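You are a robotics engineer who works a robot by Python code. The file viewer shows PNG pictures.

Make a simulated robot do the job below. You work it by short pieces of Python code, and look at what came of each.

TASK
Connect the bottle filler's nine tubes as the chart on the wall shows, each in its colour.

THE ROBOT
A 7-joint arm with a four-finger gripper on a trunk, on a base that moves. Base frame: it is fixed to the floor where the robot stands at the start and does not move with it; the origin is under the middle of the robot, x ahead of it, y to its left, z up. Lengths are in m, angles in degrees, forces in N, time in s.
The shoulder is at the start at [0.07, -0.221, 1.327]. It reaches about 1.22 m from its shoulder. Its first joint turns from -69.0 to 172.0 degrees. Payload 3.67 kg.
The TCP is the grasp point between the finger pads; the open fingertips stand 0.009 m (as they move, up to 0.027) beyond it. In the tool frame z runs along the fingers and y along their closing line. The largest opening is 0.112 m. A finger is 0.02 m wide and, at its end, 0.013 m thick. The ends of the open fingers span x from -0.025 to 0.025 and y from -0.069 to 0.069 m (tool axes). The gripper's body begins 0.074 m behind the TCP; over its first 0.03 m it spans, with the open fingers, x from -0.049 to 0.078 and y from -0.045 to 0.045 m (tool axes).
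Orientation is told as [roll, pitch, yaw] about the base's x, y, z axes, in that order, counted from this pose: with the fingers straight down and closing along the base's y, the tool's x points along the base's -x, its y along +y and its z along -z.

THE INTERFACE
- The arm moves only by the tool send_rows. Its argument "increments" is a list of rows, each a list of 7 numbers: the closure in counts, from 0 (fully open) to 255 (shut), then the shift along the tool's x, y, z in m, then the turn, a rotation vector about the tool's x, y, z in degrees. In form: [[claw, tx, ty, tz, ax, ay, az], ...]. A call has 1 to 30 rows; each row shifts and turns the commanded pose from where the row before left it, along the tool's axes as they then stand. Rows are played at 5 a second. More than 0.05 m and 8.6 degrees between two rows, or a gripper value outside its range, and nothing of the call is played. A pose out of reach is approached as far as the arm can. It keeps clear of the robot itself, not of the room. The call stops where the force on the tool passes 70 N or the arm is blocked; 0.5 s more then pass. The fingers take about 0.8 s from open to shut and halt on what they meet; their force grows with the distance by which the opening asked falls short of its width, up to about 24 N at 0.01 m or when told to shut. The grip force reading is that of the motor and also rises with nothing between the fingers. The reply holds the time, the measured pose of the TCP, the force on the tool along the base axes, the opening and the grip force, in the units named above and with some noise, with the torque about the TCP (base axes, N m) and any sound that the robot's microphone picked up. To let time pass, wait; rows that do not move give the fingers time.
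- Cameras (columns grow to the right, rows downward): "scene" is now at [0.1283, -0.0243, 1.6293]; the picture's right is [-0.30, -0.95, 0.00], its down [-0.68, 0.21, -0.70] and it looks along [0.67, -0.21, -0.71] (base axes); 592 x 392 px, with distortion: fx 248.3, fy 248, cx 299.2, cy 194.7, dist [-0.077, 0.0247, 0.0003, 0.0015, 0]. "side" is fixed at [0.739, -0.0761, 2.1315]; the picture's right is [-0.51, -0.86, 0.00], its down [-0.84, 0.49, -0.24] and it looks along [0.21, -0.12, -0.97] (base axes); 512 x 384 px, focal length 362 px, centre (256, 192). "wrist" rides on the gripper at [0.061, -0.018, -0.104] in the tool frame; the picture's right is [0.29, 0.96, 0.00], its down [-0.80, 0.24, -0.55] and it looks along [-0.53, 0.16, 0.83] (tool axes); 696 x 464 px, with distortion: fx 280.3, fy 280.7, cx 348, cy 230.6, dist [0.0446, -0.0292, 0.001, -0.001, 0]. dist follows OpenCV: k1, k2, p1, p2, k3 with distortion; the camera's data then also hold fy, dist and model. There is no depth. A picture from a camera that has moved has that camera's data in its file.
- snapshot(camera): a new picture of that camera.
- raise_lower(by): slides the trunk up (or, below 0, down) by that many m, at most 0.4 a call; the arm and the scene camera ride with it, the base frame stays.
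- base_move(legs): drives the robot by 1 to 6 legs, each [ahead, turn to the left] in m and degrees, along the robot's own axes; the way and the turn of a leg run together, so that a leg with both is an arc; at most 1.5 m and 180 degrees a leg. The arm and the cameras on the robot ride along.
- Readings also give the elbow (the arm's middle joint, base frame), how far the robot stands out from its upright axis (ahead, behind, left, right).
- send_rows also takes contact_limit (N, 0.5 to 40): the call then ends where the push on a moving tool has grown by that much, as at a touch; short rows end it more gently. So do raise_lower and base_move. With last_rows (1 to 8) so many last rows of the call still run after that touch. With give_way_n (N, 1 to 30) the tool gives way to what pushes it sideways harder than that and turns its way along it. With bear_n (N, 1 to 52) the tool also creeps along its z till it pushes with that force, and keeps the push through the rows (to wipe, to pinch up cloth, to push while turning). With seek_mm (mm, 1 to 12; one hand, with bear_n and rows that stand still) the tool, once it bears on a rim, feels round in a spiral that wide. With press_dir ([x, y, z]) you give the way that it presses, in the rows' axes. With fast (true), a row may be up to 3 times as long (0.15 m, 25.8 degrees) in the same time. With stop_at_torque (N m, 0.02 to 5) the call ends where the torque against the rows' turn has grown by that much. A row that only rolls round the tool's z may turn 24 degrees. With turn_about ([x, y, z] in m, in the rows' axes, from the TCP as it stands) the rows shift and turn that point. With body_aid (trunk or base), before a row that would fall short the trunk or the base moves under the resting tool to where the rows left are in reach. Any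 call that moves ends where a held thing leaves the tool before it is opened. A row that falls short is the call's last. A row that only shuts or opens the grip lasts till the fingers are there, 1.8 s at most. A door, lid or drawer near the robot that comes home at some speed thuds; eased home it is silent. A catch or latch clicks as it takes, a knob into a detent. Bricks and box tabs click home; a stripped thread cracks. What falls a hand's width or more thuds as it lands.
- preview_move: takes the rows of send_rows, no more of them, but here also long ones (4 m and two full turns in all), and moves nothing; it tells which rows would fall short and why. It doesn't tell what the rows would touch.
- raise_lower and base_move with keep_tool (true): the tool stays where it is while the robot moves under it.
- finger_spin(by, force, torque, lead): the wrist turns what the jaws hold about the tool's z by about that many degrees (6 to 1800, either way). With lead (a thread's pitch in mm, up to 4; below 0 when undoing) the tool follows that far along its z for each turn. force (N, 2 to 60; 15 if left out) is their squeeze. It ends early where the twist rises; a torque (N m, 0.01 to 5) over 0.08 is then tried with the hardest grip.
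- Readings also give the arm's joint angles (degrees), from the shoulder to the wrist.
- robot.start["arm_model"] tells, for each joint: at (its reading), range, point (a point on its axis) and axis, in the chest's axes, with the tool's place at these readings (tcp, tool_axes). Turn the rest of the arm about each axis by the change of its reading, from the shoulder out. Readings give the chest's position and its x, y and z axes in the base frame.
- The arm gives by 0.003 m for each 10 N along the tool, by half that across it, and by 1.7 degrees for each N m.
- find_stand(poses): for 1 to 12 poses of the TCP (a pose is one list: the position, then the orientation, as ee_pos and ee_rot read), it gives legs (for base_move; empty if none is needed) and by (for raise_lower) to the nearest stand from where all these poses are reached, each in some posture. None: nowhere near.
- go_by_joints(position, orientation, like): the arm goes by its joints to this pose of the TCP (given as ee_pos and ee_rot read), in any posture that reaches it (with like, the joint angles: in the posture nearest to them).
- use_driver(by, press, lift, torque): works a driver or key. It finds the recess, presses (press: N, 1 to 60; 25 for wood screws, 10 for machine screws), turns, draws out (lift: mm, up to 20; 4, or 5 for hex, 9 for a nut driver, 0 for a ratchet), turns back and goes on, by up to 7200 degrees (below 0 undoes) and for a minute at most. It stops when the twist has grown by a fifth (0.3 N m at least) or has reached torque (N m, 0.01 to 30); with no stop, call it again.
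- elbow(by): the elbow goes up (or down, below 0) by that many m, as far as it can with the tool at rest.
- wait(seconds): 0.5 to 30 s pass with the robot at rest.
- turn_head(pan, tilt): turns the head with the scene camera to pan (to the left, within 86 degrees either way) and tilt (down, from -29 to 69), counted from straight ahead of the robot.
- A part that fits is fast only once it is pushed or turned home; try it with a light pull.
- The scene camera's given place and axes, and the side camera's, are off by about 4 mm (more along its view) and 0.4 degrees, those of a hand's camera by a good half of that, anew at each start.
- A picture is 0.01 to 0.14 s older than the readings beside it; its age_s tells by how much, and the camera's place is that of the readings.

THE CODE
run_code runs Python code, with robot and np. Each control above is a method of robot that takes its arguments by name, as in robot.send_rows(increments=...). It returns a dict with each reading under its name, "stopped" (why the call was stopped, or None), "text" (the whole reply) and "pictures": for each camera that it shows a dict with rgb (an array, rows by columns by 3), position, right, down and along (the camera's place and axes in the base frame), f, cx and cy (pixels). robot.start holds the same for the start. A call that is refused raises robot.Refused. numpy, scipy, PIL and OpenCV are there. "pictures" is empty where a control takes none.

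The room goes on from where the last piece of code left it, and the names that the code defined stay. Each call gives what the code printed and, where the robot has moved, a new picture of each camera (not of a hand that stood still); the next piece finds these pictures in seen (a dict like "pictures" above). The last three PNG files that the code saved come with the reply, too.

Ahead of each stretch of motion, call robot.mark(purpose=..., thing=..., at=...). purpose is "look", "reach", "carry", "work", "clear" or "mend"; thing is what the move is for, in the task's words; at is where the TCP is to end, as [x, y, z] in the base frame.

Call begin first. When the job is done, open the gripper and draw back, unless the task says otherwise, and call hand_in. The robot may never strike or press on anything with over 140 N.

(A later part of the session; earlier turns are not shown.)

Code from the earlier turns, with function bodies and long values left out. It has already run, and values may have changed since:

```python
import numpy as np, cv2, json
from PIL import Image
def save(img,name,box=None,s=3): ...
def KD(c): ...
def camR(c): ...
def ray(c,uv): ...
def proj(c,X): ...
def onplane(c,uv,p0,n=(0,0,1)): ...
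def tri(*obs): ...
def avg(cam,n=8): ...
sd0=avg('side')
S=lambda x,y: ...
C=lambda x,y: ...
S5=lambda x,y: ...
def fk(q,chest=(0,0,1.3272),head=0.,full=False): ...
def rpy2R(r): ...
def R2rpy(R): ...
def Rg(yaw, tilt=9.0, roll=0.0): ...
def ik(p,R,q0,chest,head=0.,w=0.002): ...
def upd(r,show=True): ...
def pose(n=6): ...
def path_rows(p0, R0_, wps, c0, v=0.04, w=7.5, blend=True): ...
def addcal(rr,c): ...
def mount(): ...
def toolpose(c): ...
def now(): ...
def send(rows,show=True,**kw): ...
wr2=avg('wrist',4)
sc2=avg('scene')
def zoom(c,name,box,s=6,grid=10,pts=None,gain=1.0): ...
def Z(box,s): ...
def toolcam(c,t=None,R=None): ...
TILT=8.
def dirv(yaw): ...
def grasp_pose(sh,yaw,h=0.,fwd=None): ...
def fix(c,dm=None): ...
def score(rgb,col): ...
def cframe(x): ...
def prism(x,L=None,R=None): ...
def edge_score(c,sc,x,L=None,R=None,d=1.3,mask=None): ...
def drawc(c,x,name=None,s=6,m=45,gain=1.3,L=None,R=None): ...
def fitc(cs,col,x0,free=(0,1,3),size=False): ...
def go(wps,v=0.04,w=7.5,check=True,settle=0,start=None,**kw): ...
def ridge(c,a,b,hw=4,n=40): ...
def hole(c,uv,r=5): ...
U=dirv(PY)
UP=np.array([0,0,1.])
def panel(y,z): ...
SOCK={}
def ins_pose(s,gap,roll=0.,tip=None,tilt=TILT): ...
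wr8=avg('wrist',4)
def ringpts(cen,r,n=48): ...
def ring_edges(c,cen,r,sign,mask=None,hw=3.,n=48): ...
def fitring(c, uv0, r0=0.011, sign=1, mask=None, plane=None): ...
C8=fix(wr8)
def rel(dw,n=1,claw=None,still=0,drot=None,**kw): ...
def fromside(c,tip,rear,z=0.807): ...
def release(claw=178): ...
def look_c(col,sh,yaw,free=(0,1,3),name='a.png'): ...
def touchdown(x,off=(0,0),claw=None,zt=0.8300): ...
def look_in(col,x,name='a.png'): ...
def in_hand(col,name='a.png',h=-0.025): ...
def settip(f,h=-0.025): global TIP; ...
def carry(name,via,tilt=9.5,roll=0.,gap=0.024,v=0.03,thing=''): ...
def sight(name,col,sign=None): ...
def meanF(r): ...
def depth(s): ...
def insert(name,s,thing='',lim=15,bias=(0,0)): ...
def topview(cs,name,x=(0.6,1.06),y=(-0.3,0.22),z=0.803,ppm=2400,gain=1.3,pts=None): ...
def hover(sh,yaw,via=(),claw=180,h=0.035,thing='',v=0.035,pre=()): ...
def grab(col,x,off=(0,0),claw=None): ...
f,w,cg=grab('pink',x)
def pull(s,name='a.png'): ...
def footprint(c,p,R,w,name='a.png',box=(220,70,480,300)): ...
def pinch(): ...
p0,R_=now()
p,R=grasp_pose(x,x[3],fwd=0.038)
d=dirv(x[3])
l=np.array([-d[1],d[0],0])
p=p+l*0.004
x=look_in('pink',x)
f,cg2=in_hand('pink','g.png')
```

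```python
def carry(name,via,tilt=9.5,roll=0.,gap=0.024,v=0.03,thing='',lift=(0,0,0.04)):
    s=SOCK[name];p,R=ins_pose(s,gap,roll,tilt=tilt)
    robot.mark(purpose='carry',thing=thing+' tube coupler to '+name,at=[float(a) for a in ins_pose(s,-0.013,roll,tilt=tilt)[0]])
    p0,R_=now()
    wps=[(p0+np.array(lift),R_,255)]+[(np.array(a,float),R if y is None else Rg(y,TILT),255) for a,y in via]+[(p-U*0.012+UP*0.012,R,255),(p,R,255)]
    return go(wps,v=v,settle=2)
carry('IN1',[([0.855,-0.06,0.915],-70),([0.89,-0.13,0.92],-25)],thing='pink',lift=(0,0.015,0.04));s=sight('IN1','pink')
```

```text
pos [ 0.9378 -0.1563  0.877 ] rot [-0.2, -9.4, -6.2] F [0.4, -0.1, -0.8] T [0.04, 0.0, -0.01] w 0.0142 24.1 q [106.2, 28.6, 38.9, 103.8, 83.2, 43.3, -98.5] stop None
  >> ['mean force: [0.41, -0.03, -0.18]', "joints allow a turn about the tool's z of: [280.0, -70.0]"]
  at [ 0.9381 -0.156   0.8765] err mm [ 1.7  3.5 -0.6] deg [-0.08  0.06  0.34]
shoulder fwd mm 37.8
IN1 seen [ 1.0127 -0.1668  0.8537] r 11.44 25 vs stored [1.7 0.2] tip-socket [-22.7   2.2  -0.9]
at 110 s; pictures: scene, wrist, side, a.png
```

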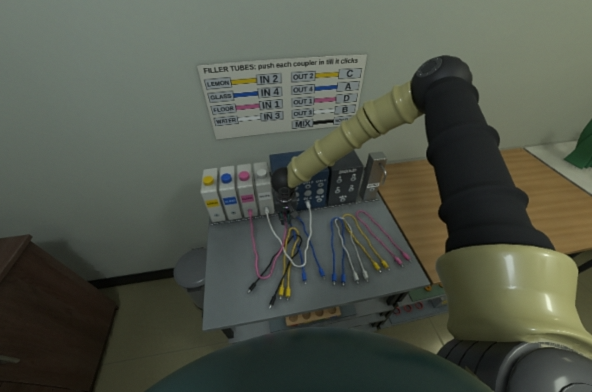

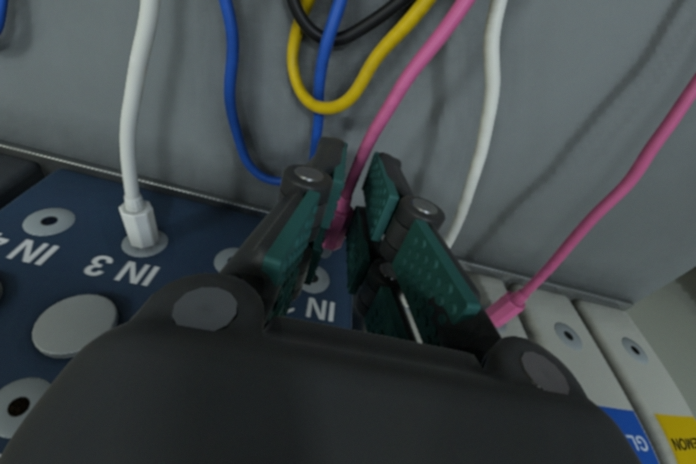

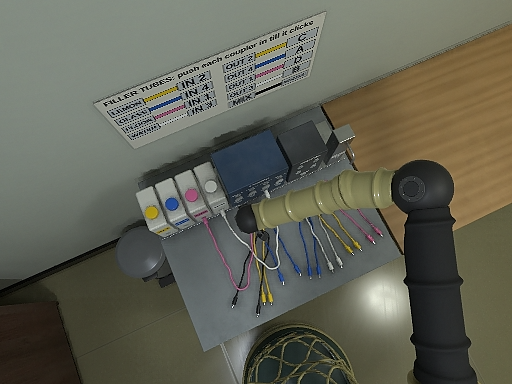

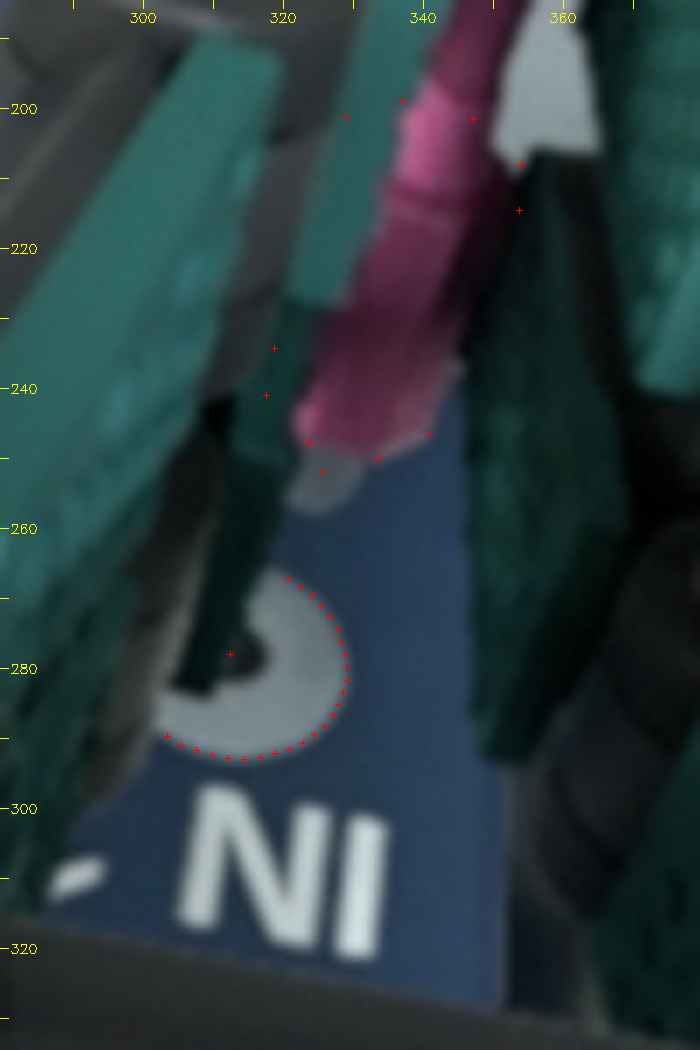

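```python
settip(0.038,-0.0243)
def plug(name,s,col,x=(0.58,1.06),y=(-0.45,0.2)):
    r=insert(name,s,col)
    if 'snap' not in r['text']:
        zoom(avg('wrist',3),'a.png',(290,200,370,290),8,gain=1.8);print('NO SNAP');return False
    F=pull(s);SOCK[name]=(SOCK[name]+s)/2
    topview([avg('side',2),avg('scene',4)],'b.png',x=x,y=y,ppm=1300)
    return F>2.5
ok=plug('IN1',s,'pink');print(ok)
```

```text
pos [ 0.9747 -0.1653  0.8778] rot [0.0, -9.0, -6.2] F [-11.4, 2.6, 1.5] T [0.09, 0.27, 0.03] w 0.0142 23.4 q [104.9, 28.1, 40.2, 97.9, 88.8, 43.8, -105.9] stop None
  >> ["joints allow a turn about the tool's z of: [280.0, -60.0]", 'heard: snap']
depth [14.6 -1.9  0.6]
pull [1.7987 0.2887 1.37  ] depth [12.9 -2.7  0.5] []
pull [4.409  0.6108 0.53  ] depth [12.9 -2.8  0.5] []
True
at 115 s; pictures: scene, wrist, side, a.png, b.png
```

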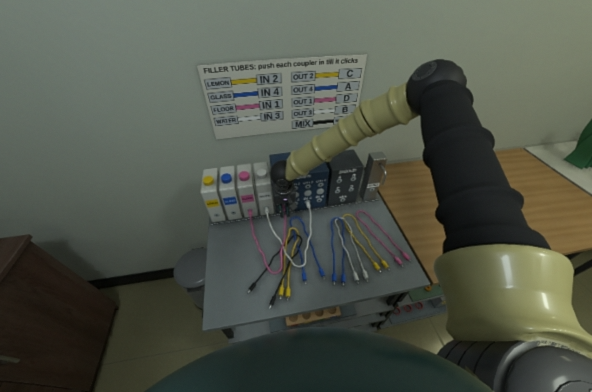

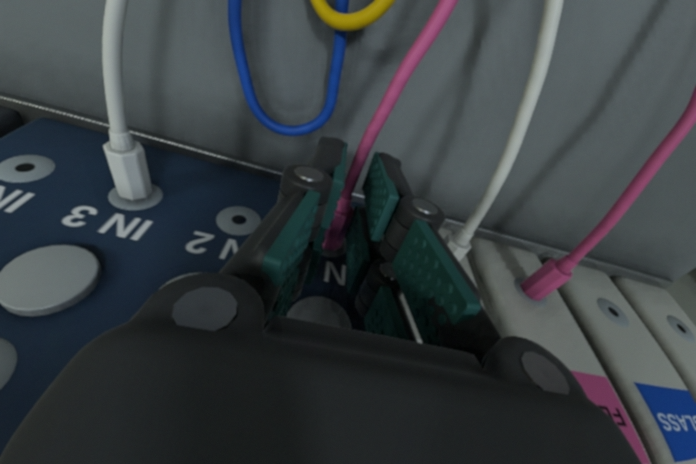

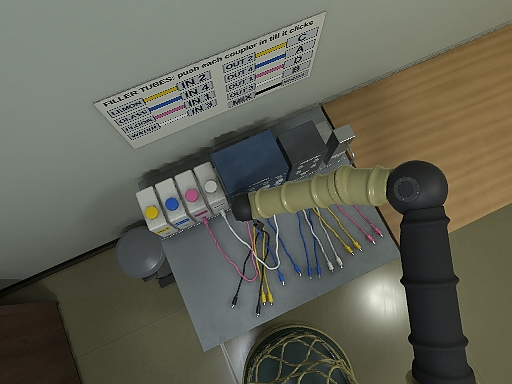

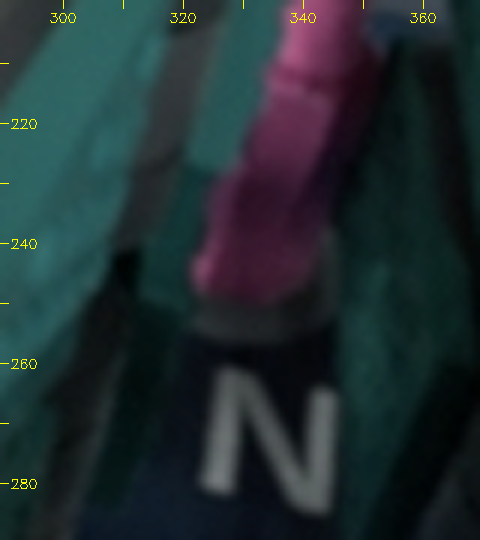

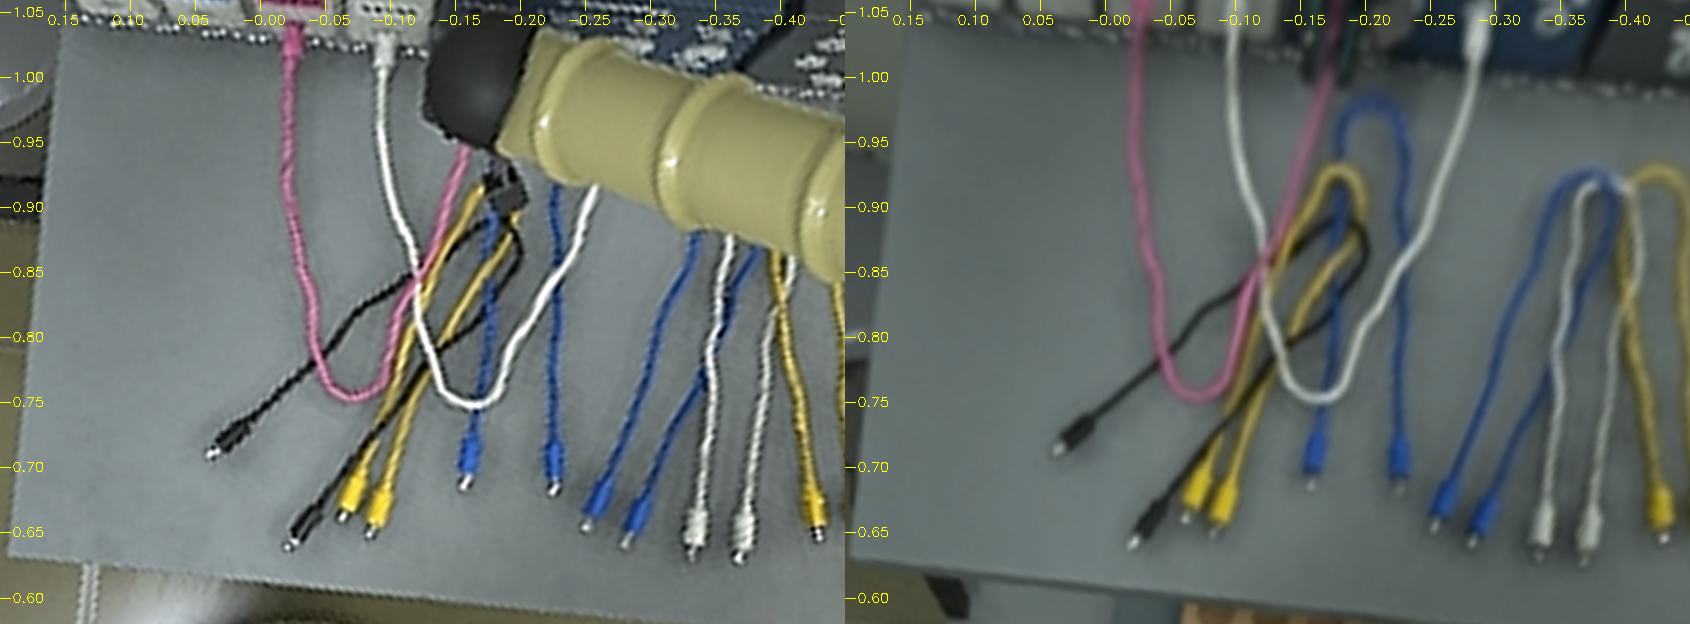

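```python
zoom(wr8,'a.png',(400,0,696,230),5,gain=1.5)
zoom(wr2,'b.png',(0,0,220,150),6,gain=1.6)
zoom(wr8,'c.png',(0,0,260,130),5,gain=1.5)
```

```text
at 115 s; pictures: a.png, b.png, c.png
```

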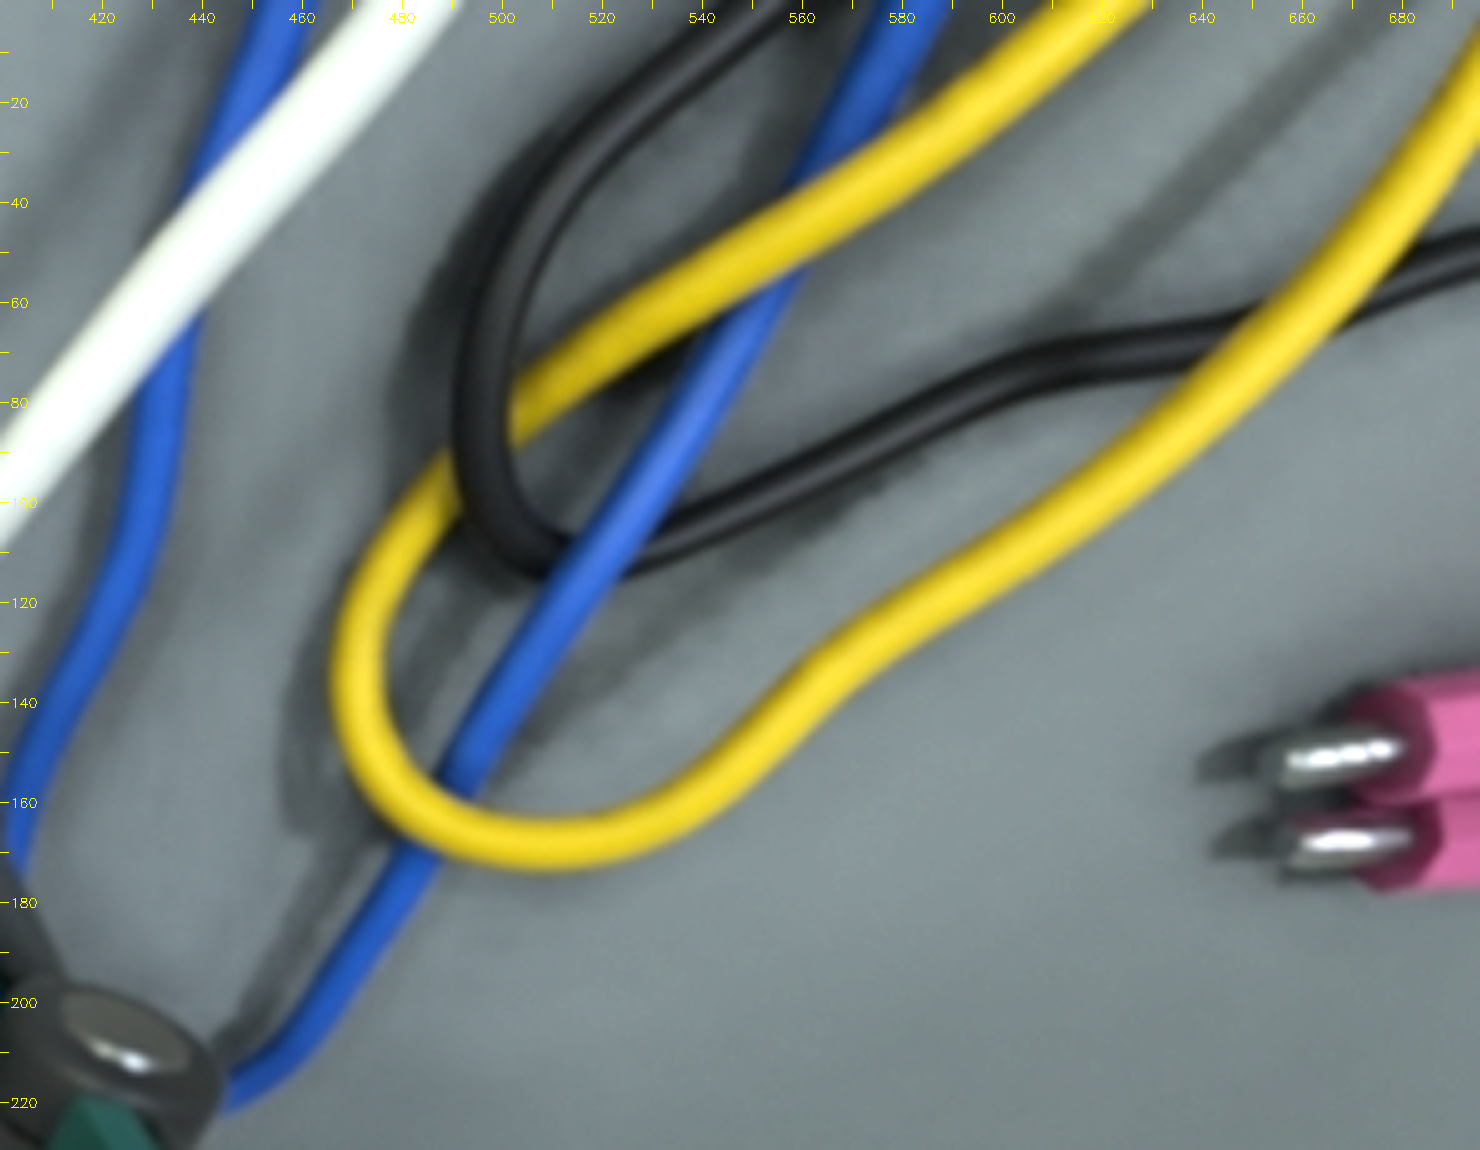

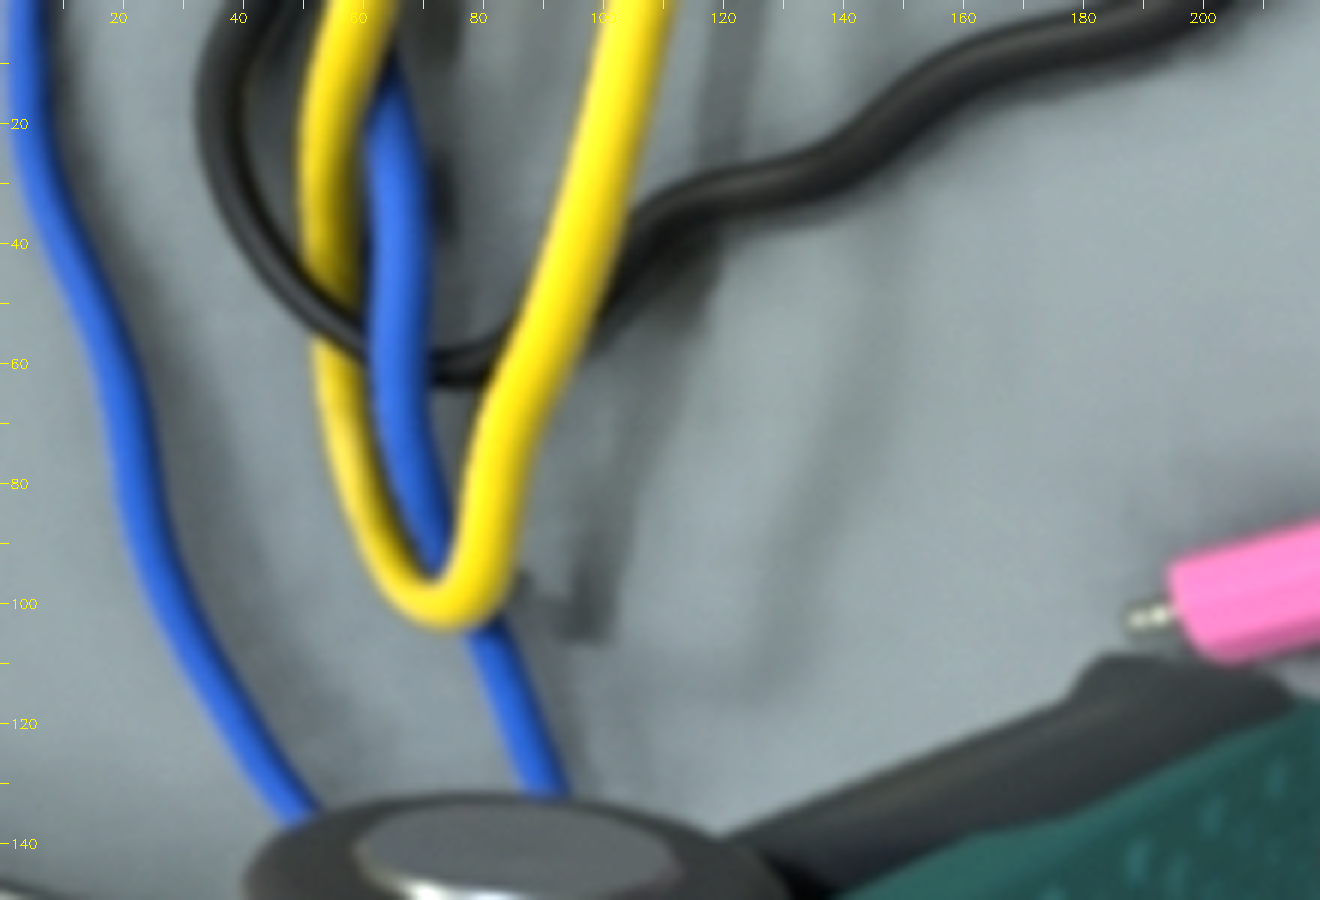

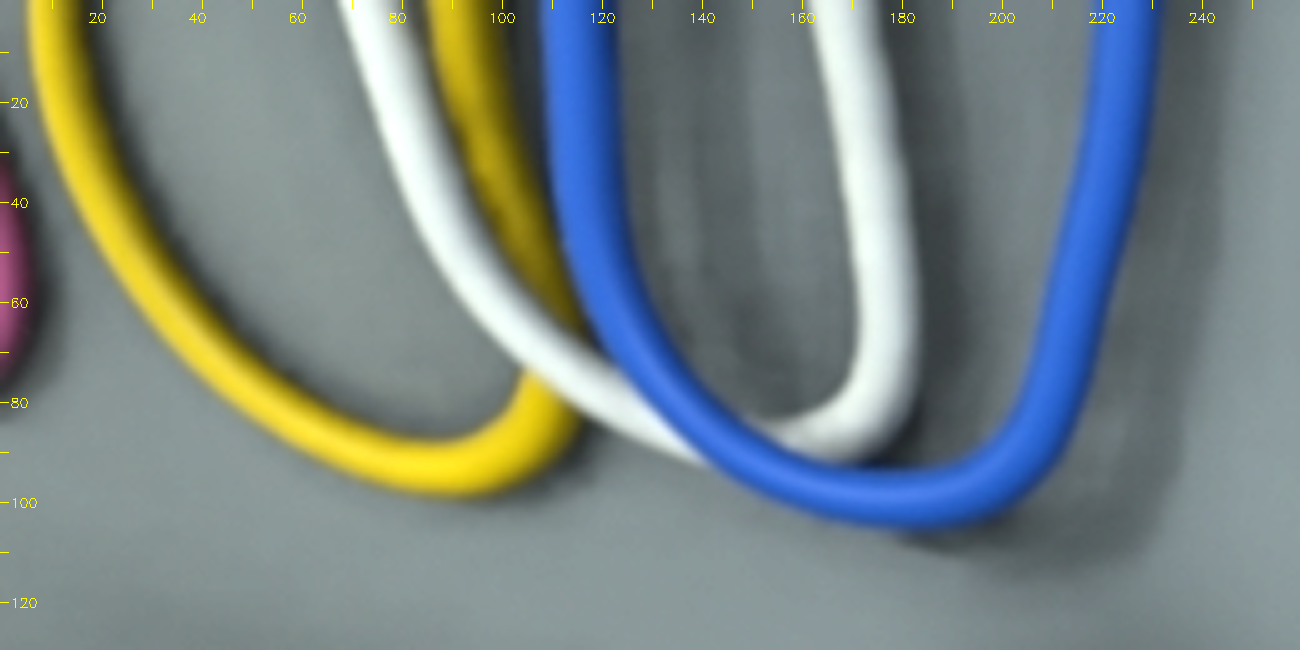

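```python
cIN1=fix(avg('wrist',3))
p0,R_=release()
R=Rg(-12,25)
a=np.array([0.868,-0.202,0.836])
robot.mark(purpose='reach',thing='black tube, at its bend',at=[float(k) for k in a])
r=go([(p0-U*0.012+UP*0.03,R_,178),(p0-U*0.05+UP*0.05,Rg(-8,14),185),(a+UP*0.06,R,200)],v=0.03,settle=2)
ch=fix(avg('wrist',3));zoom(ch,'a.png',(150,0,550,320),3,gain=1.4)
sd=avg('side',2);scn=avg('scene',4)
print('wood',[tri((sd0,p),(sc1_,q)) for sc1_,p,q in [(sc2,(402.5,253.5),(431,284))]])
zoom(sc2,'b.png',(370,130,592,330),5);zoom(sd0,'c.png',(300,0,512,280),4)
```

```text
pos [ 0.8693 -0.1999  0.8981] rot [0.2, -25.0, -12.3] F [-0.8, 0.2, 0.0] T [-0.04, 0.0, -0.01] w 0.0241 0.1 q [108.8, 35.6, 35.4, 120.8, 48.0, 51.6, -64.5] stop None
  >> ['mean force: [0.46, -0.27, 0.63]', "joints allow a turn about the tool's z of: [290.0, -220.0]"]
  at [ 0.8696 -0.2013  0.897 ] err mm [1.6 0.7 1. ] deg [ 0.27 -0.16 -0.18]
wood [(array([ 0.5523, -0.5984,  0.7722]), [0.0003, 0.0003])]
at 119 s; pictures: scene, wrist, side, a.png, b.png, c.png
```

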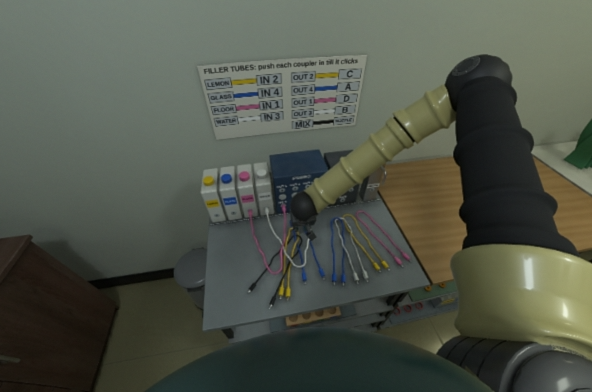

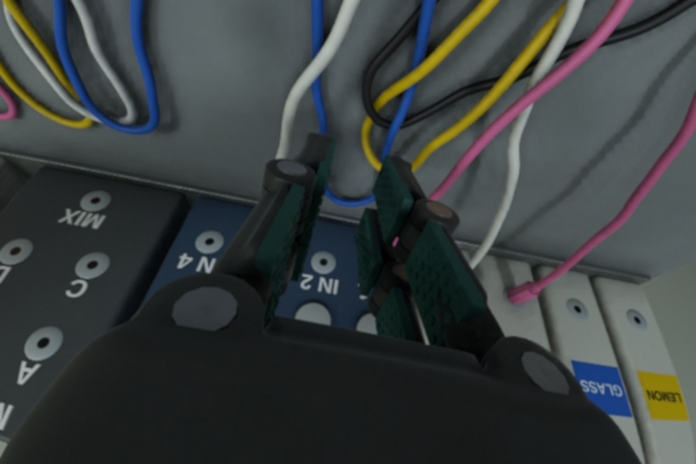

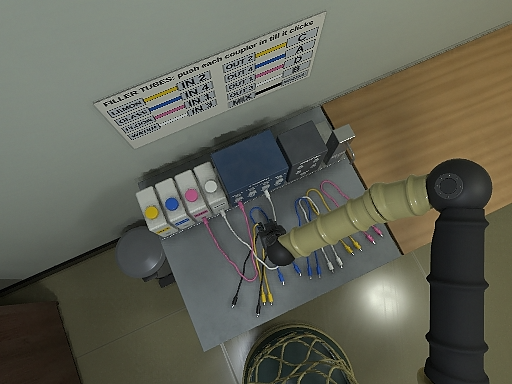

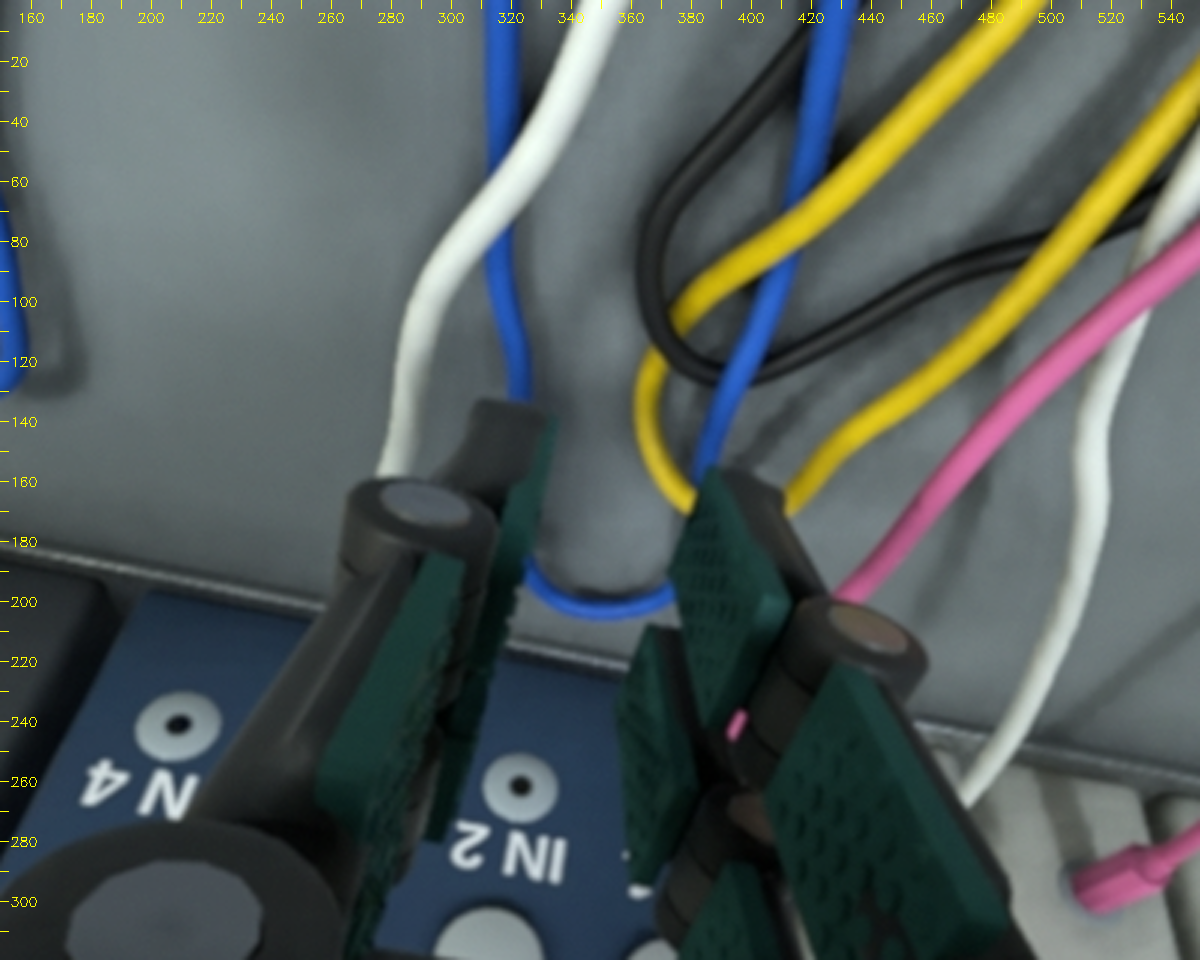

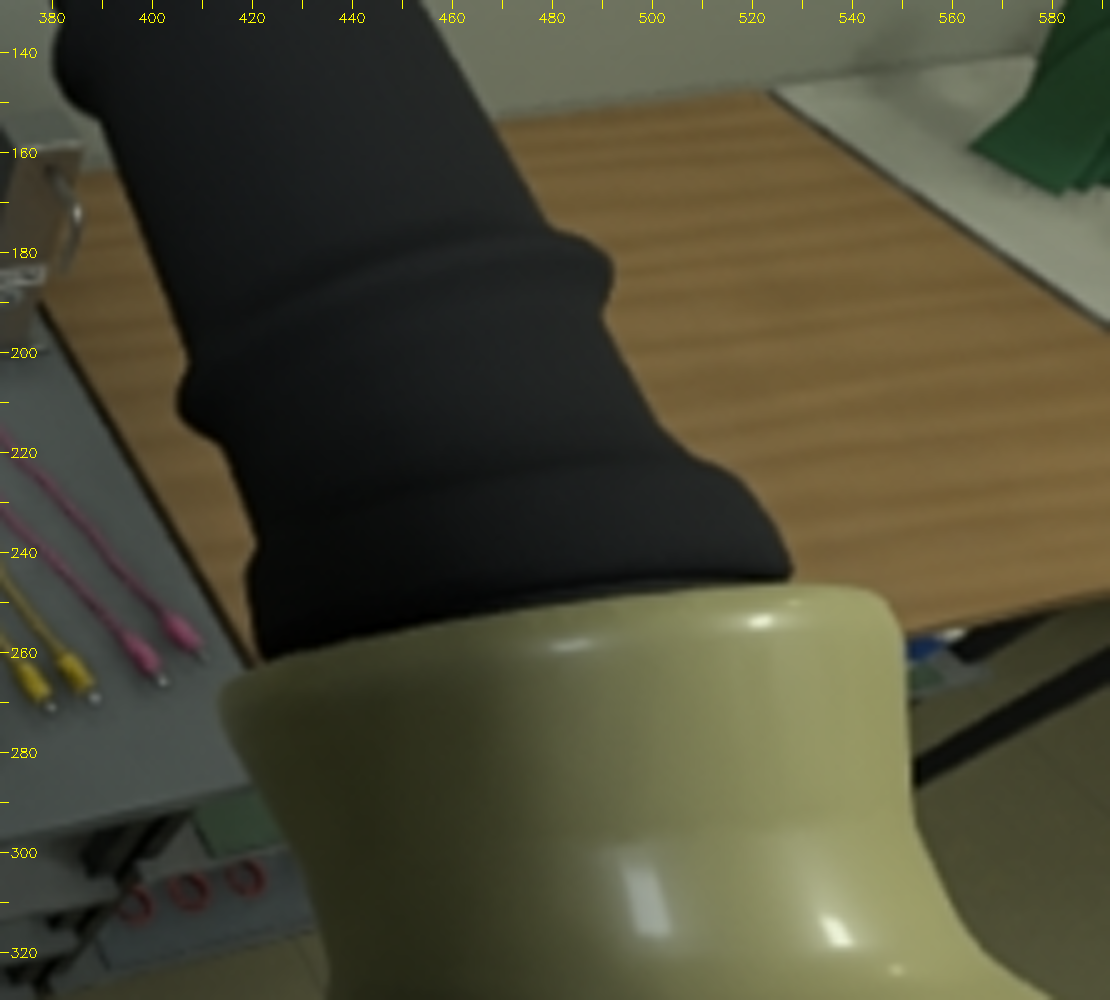

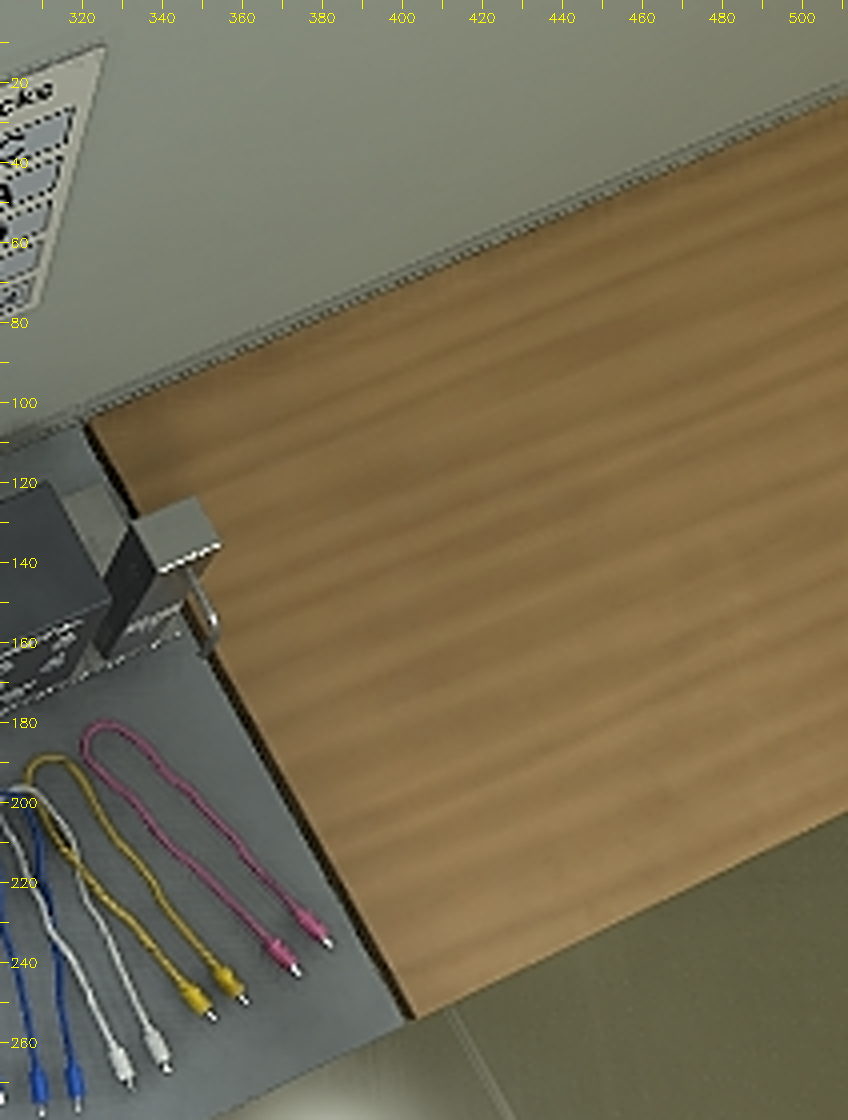

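```python
za=Z((150,0),3);zb8=Z((400,0),5)
def curve_tri(c1,pts1,c2,pts2,zr=(0.798,0.87)):
    Q=np.array(pts2,float);out=[]
    def dist(u):
        a=Q[:-1];b=Q[1:];t=np.clip(((u-a)*(b-a)).sum(1)/((b-a)**2).sum(1),0,1);return np.linalg.norm(a+t[:,None]*(b-a)-u,axis=1).min()
    for p in pts1:
        zz=np.arange(zr[0],zr[1],.0005);X=[onplane(c1,p,z_) for z_ in zz];dd=[dist(u) for u in proj(c2,X)];k=int(np.argmin(dd));out.append(np.r_[X[k],dd[k]])
    return np.array(out)
blk1=[za(*p) for p in [(790,58),(730,130),(670,195),(650,260),(660,325),(690,365)]]
blk2=[zb8(*p) for p in [(770,0),(680,60),(580,130),(510,240),(480,380),(485,480),(520,550),(570,570)]]
KB=curve_tri(ch,blk1,C8,blk2);print(KB)
print('yel',curve_tri(ch,[za(*p) for p in [(900,125),(800,220),(710,282),(680,320),(648,390),(660,460)]],C8,[zb8(*p) for p in [(1110,0),(800,210),(530,410),(420,500),(370,600),(360,700),(400,800),(480,840)]]))
print('blue',curve_tri(ch,[za(*p) for p in [(828,30),(808,160),(770,300),(735,380),(710,460)]],C8,[zb8(*p) for p in [(915,0),(830,160),(740,350),(600,570),(470,760),(390,900),(300,1040)]]))
for nm,uv,sg in [('IN2',(323,262),1),('IN4',(209,241),1),('MIX',(95,201),1),('C',(92,266),1),('D',(15,251),1),('A',(43,343),1),('GLASS',(577,309),-1),('LEMON',(637,320),-1)]:
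    cen,rr,E=fitring(ch,uv,r0=0.01135,sign=sg);print(nm,cen,round(rr*1000,2),SOCK[nm])
tv=topview([ch],'b.png',x=(0.78,0.98),y=(-0.28,-0.08),ppm=4500,z=0.81,pts=KB)
```

```text
[[ 0.8315 -0.1815  0.798  21.8981]
 [ 0.8433 -0.1893  0.798   1.2122]
 [ 0.8529 -0.1984  0.803   0.0311]
 [ 0.8632 -0.2007  0.807   0.2871]
 [ 0.8752 -0.1971  0.809   0.1783]
 [ 0.8836 -0.1896  0.809   0.1339]]
yel [[ 0.8326 -0.1639  0.814   0.6753]
 [ 0.8572 -0.1731  0.798   1.1319]
 [ 0.8418 -0.1908  0.8465  0.0186]
 [ 0.8702 -0.1934  0.814   0.0052]
 [ 0.8943 -0.1978  0.805   0.0506]
 [ 0.9083 -0.1929  0.8115  0.3307]]
blue [[ 0.8039 -0.1849  0.8645  0.078 ]
 [ 0.8426 -0.1756  0.8065  0.2172]
 [ 0.8661 -0.1766  0.8105  0.1657]
 [ 0.8814 -0.1802  0.815   0.0605]
 [ 0.9046 -0.1815  0.8135  0.0379]]
IN2 [ 1.0064 -0.2213  0.8547] 11.46 [ 1.0065 -0.2205  0.8535]
IN4 [ 0.9946 -0.3233  0.8546] 11.43 [ 0.9945 -0.3245  0.8535]
MIX [ 0.9824 -0.4284  0.8347] 11.41 [ 0.9825 -0.428   0.8342]
C [ 0.9858 -0.3989  0.8922] 11.4 [ 0.9859 -0.3986  0.8913]
D [ 0.979  -0.4578  0.8921] 11.45 [ 0.9791 -0.4571  0.9016]
A [ 0.9859 -0.3987  0.9516] 11.36 [ 0.9859 -0.398   0.958 ]
GLASS [1.0357 0.0323 0.8543] 11.22 [1.0359 0.0335 0.853 ]
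LEMON [1.0435 0.0992 0.8544] 11.34 [1.0436 0.1005 0.853 ]
at 119 s; pictures: b.png
```

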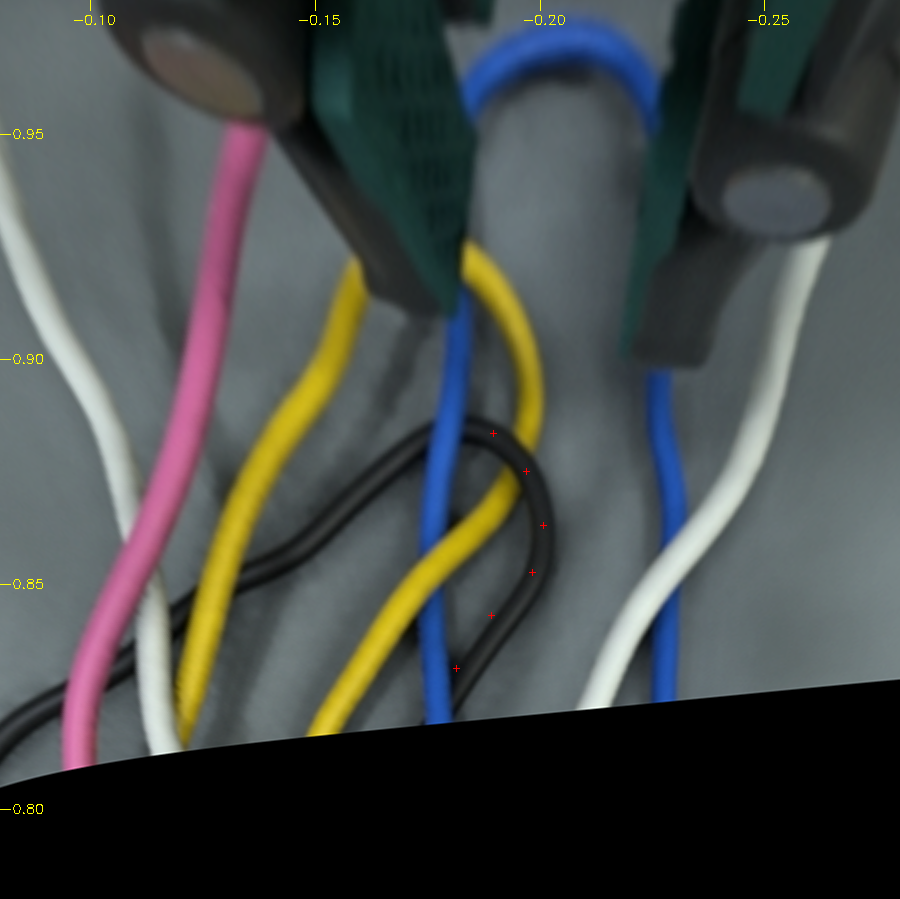

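```python
for nm,p in {'IN2':panel(-0.2208,0.854),'IN4':panel(-0.3232,0.854),'MIX':panel(-0.4282,0.8344),'C':panel(-0.3988,0.892),'D':panel(-0.4577,0.892),'A':panel(-0.3987,0.951),'B':panel(-0.4577,0.951),'GLASS':panel(0.0333,0.8537),'LEMON':panel(0.1003,0.8537)}.items(): SOCK[nm]=p
def poly(pts,n=8):
    X=np.array([onplane(ch,za(u,v),z_) for u,v,z_ in pts]);return np.vstack([a+np.outer(np.linspace(0,1,n,endpoint=False),b-a) for a,b in zip(X[:-1],X[1:])])
Pk=poly([(805,40,.803),(730,130,.803),(670,195,.8045),(650,260,.807),(660,325,.809),(690,365,.809),(760,370,.807)])
Py=poly([(1020,5,.805),(900,125,.809),(810,215,.8115),(710,282,.808),(680,320,.804),(648,390,.805),(660,460,.811),(690,500,.816)])
Pb=poly([(835,0,.808),(828,30,.808),(808,160,.8055),(770,300,.8105),(735,380,.814),(710,460,.813)])
Pb2=poly([(503,0,.803),(497,250,.803),(520,380,.803)])
Pw=poly([(605,0,.818),(560,120,.822),(500,200,.826),(425,290,.83),(408,360,.835),(400,470,.84)])
def boxd(Pt,lo,hi): 
    q=np.maximum(lo-Pt,Pt-hi);return np.linalg.norm(np.maximum(q,0),axis=1)+np.minimum(q.max(1),0)
best=[]
for tilt in (25,32,40):
 for yaw in (-40,-33,-26,-19,-12):
  R=Rg(yaw,tilt);d=dirv(yaw);l=np.array([-d[1],d[0],0])
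  for s_ in np.arange(-.012,.0081,.002):
   for t_ in np.arange(-.006,.0031,.001):
    cor=np.array([0.853,-0.198,0.8008])+d*s_+l*t_;p=cor-R@np.array([0.025,0,0.026]);w=0.015;cl=1
    for Pq in (Pk,Py,Pb,Pb2,Pw):
        Pt=(Pq-p)@R
        for xr in ((.005,.025),(-.025,-.005)):
            for yr in ((w/2,w/2+.012),(-w/2-.012,-w/2)):
                cl=min(cl,boxd(Pt,np.array([xr[0],yr[0],-.02]),np.array([xr[1],yr[1],.026])).min()-0.0027)
    Pt=(Pk-p)@R;ov=-boxd(Pt,np.array([.005,-w/2,-.02]),np.array([.025,w/2,.026])).min()
    Pt=(Py-p)@R;yc=min(boxd(Pt,np.array([xr[0],-w/2,-.02]),np.array([xr[1],w/2,.026])).min() for xr in ((.005,.025),(-.025,-.005)))
    if ov>0.0018: best.append((round(cl*1000,1),round(ov*1000,1),round(yc*1000,1),tilt,yaw,round(s_,3),round(t_,3)))
for b in sorted(best,reverse=True)[:12]: print(b)
```

```text
(np.float64(-1.6), np.float64(2.0), np.float64(12.6), 40, -33, np.float64(-0.008), np.float64(-0.005))
(np.float64(-1.7), np.float64(2.2), np.float64(13.8), 40, -40, np.float64(-0.004), np.float64(-0.006))
(np.float64(-1.7), np.float64(2.2), np.float64(13.8), 40, -40, np.float64(-0.006), np.float64(-0.006))
(np.float64(-1.7), np.float64(2.0), np.float64(13.8), 32, -40, np.float64(-0.008), np.float64(-0.006))
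(np.float64(-1.7), np.float64(2.0), np.float64(13.8), 32, -40, np.float64(-0.01), np.float64(-0.006))
(np.float64(-1.7), np.float64(1.9), np.float64(13.9), 40, -40, np.float64(-0.008), np.float64(-0.006))
(np.float64(-1.7), np.float64(1.9), np.float64(13.8), 25, -40, np.float64(-0.012), np.float64(-0.006))
(np.float64(-1.7), np.float64(1.8), np.float64(13.8), 25, -40, np.float64(-0.01), np.float64(-0.006))
(np.float64(-1.8), np.float64(2.2), np.float64(12.8), 40, -40, np.float64(-0.006), np.float64(-0.005))
(np.float64(-1.8), np.float64(2.0), np.float64(12.8), 32, -40, np.float64(-0.01), np.float64(-0.005))
(np.float64(-1.8), np.float64(1.9), np.float64(12.9), 40, -40, np.float64(-0.008), np.float64(-0.005))
(np.float64(-1.9), np.float64(2.2), np.float64(12.8), 40, -40, np.float64(-0.004), np.float64(-0.005))
at 119 s; pictures: none, as the robot has not moved
```

```python
print(onplane(ch,za(520,380),.803),onplane(ch,za(530,570),.803),onplane(ch,za(497,250),.803))
a=np.array([0.921,-0.228,0.8305]);R=Rg(0,TILT)
robot.mark(purpose='reach',thing='blue tube, near its bend',at=[float(k) for k in a])
r=go([(a+UP*0.05,R,212),(a+UP*0.022,R,212)],v=0.02,settle=2)
c=fix(avg('wrist',3));p0,R_=now();footprint(c,np.r_[p0[:2],0.8305],R_,0.019)
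```

```text
[ 0.8976 -0.2275  0.803 ] [ 0.9647 -0.226   0.803 ] [ 0.8674 -0.2315  0.803 ]
pos [ 0.9192 -0.2275  0.8539] rot [-0.2, -7.7, 0.0] F [0.5, 0.3, 1.0] T [0.03, 0.01, 0.01] w 0.0188 0.1 q [108.9, 30.9, 30.2, 104.7, 86.0, 35.7, -109.8] stop None
  >> ['mean force: [0.39, -0.01, 0.21]', "joints allow a turn about the tool's z of: [280.0, -60.0]"]
  at [ 0.9191 -0.2291  0.8528] err mm [-1.9 -1.1  0.3] deg [-0.06  0.35 -0.11]
at 121 s; pictures: scene, wrist, side, a.png
```

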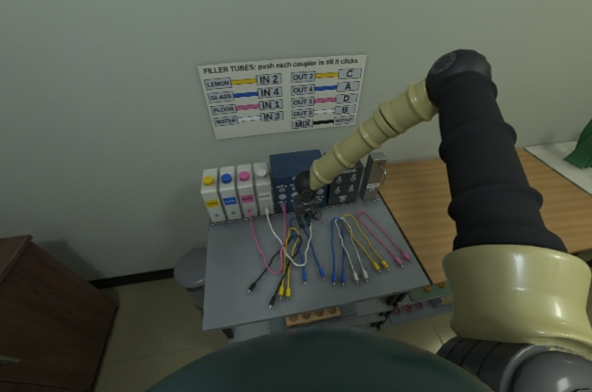

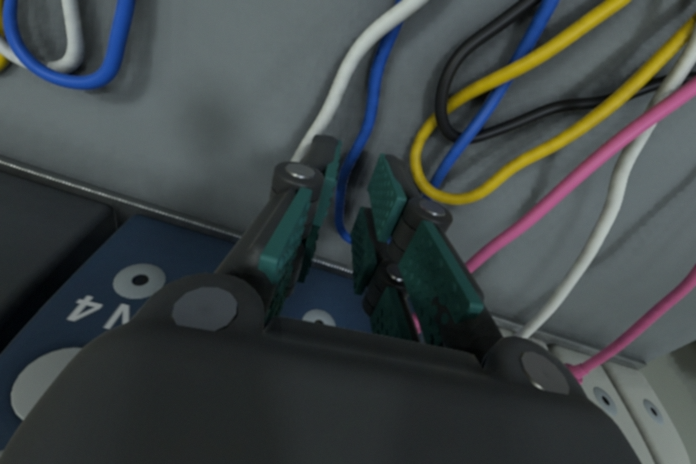

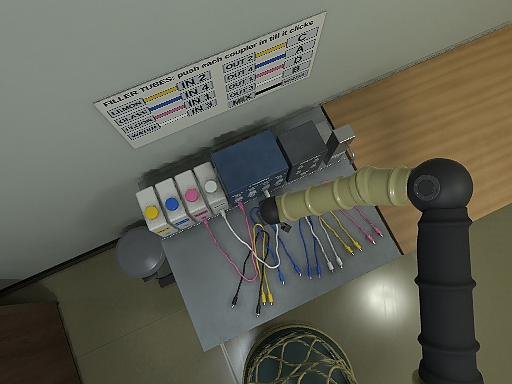

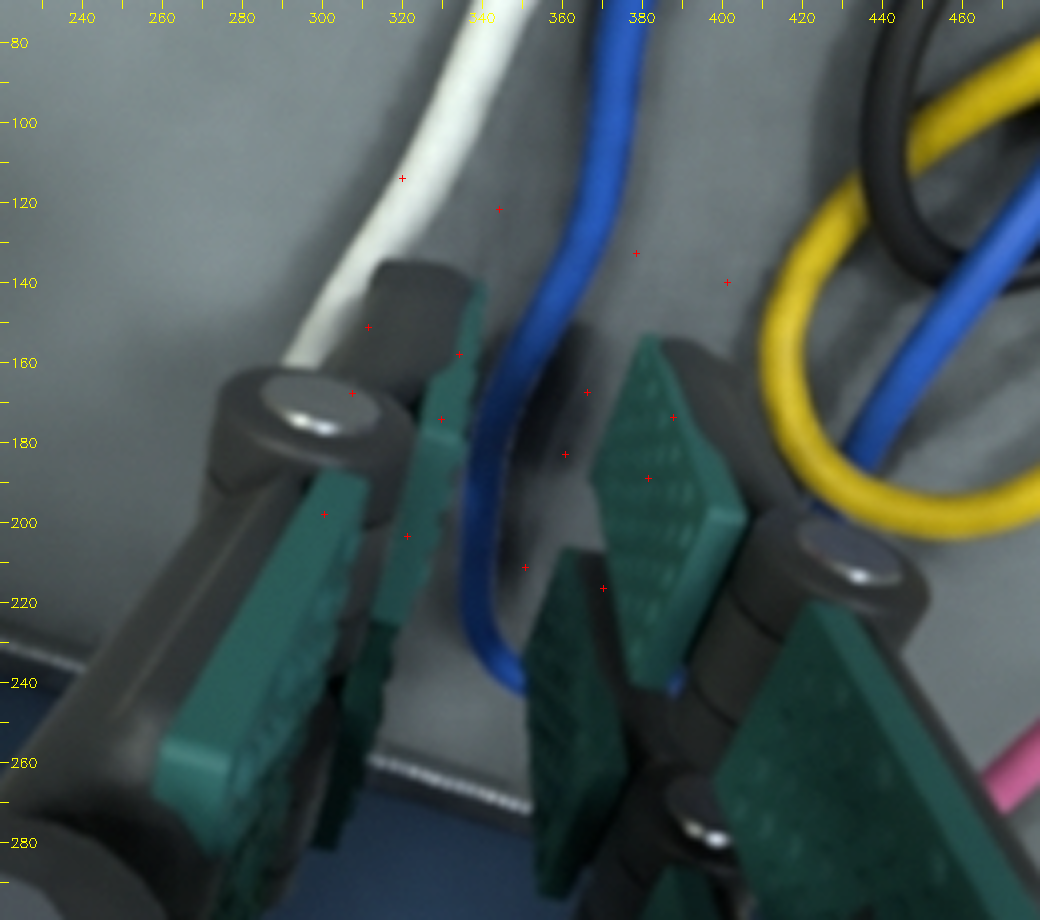

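```python
pinch()
robot.mark(purpose='carry',thing='blue tube, out of the tangle to the free left side',at=[0.93,0.09,0.832])
p0,R_=now()
r=go([(p0+[0,0,0.05],R_,255),(np.array([0.93,-0.225,1.03]),R_,255)],v=0.02,settle=3)
def views(name='a.png'):
    sd=avg('side',2);scn=avg('scene',4)
    a=zoom(sd,None,(150,110,420,350),3,grid=0,gain=1.2);b=zoom(scn,None,(190,100,440,340),3,grid=0,gain=1.4)
    Image.fromarray(np.hstack([a,b])).save(name);return sd,scn
sd,scn=views()
```

```text
pos [ 0.9198 -0.2298  0.8297] rot [-0.2, -7.7, 0.0] F [0.0, 0.1, 1.3] T [0.0, -0.02, 0.0] w 0.0185 0.0 q [106.7, 30.2, 29.9, 103.1, 84.6, 34.4, -108.9] stop stopped in row 15: the force on the tool changed by as much as was asked; the commanded pose now lies on the row's line, as far along as the tool got
  >> ["joints allow a turn about the tool's z of: [290.0, -60.0]", "stopped in row 15: the force on the tool changed by as much as was asked; the commanded pose now lies on the row's line, as far along as the tool got"]
  at [ 0.9192 -0.2303  0.8303] err mm [ 0.1 -1.2  3.8] deg [-0.01 -0.04  0.12]
pos [ 0.9192 -0.2287  0.8305] rot [-0.2, -7.7, 0.0] F [-1.0, -0.2, 0.0] T [0.0, 0.0, 0.0] w 0.0054 24.1 q [106.7, 30.2, 29.9, 103.2, 84.4, 34.4, -108.7] stop None
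  >> ['mean force: [0.26, -0.02, 0.78]', "joints allow a turn about the tool's z of: [290.0, -60.0]"]
pos [ 0.9309 -0.2234  1.0299] rot [-0.2, -7.7, 0.0] F [-1.0, -0.7, -1.6] T [-0.03, -0.01, 0.01] w 0.0054 23.7 q [123.5, 35.7, 34.3, 109.8, 100.3, 47.0, -120.7] stop None
  >> ['mean force: [-0.56, 0.2, -0.85]', "joints allow a turn about the tool's z of: [330.0, -50.0]"]
  at [ 0.9299 -0.225   1.0302] err mm [-0.1 -0.   0.2] deg [-0.13 -0.   -0.11]
at 129 s; pictures: scene, wrist, side, a.png
```

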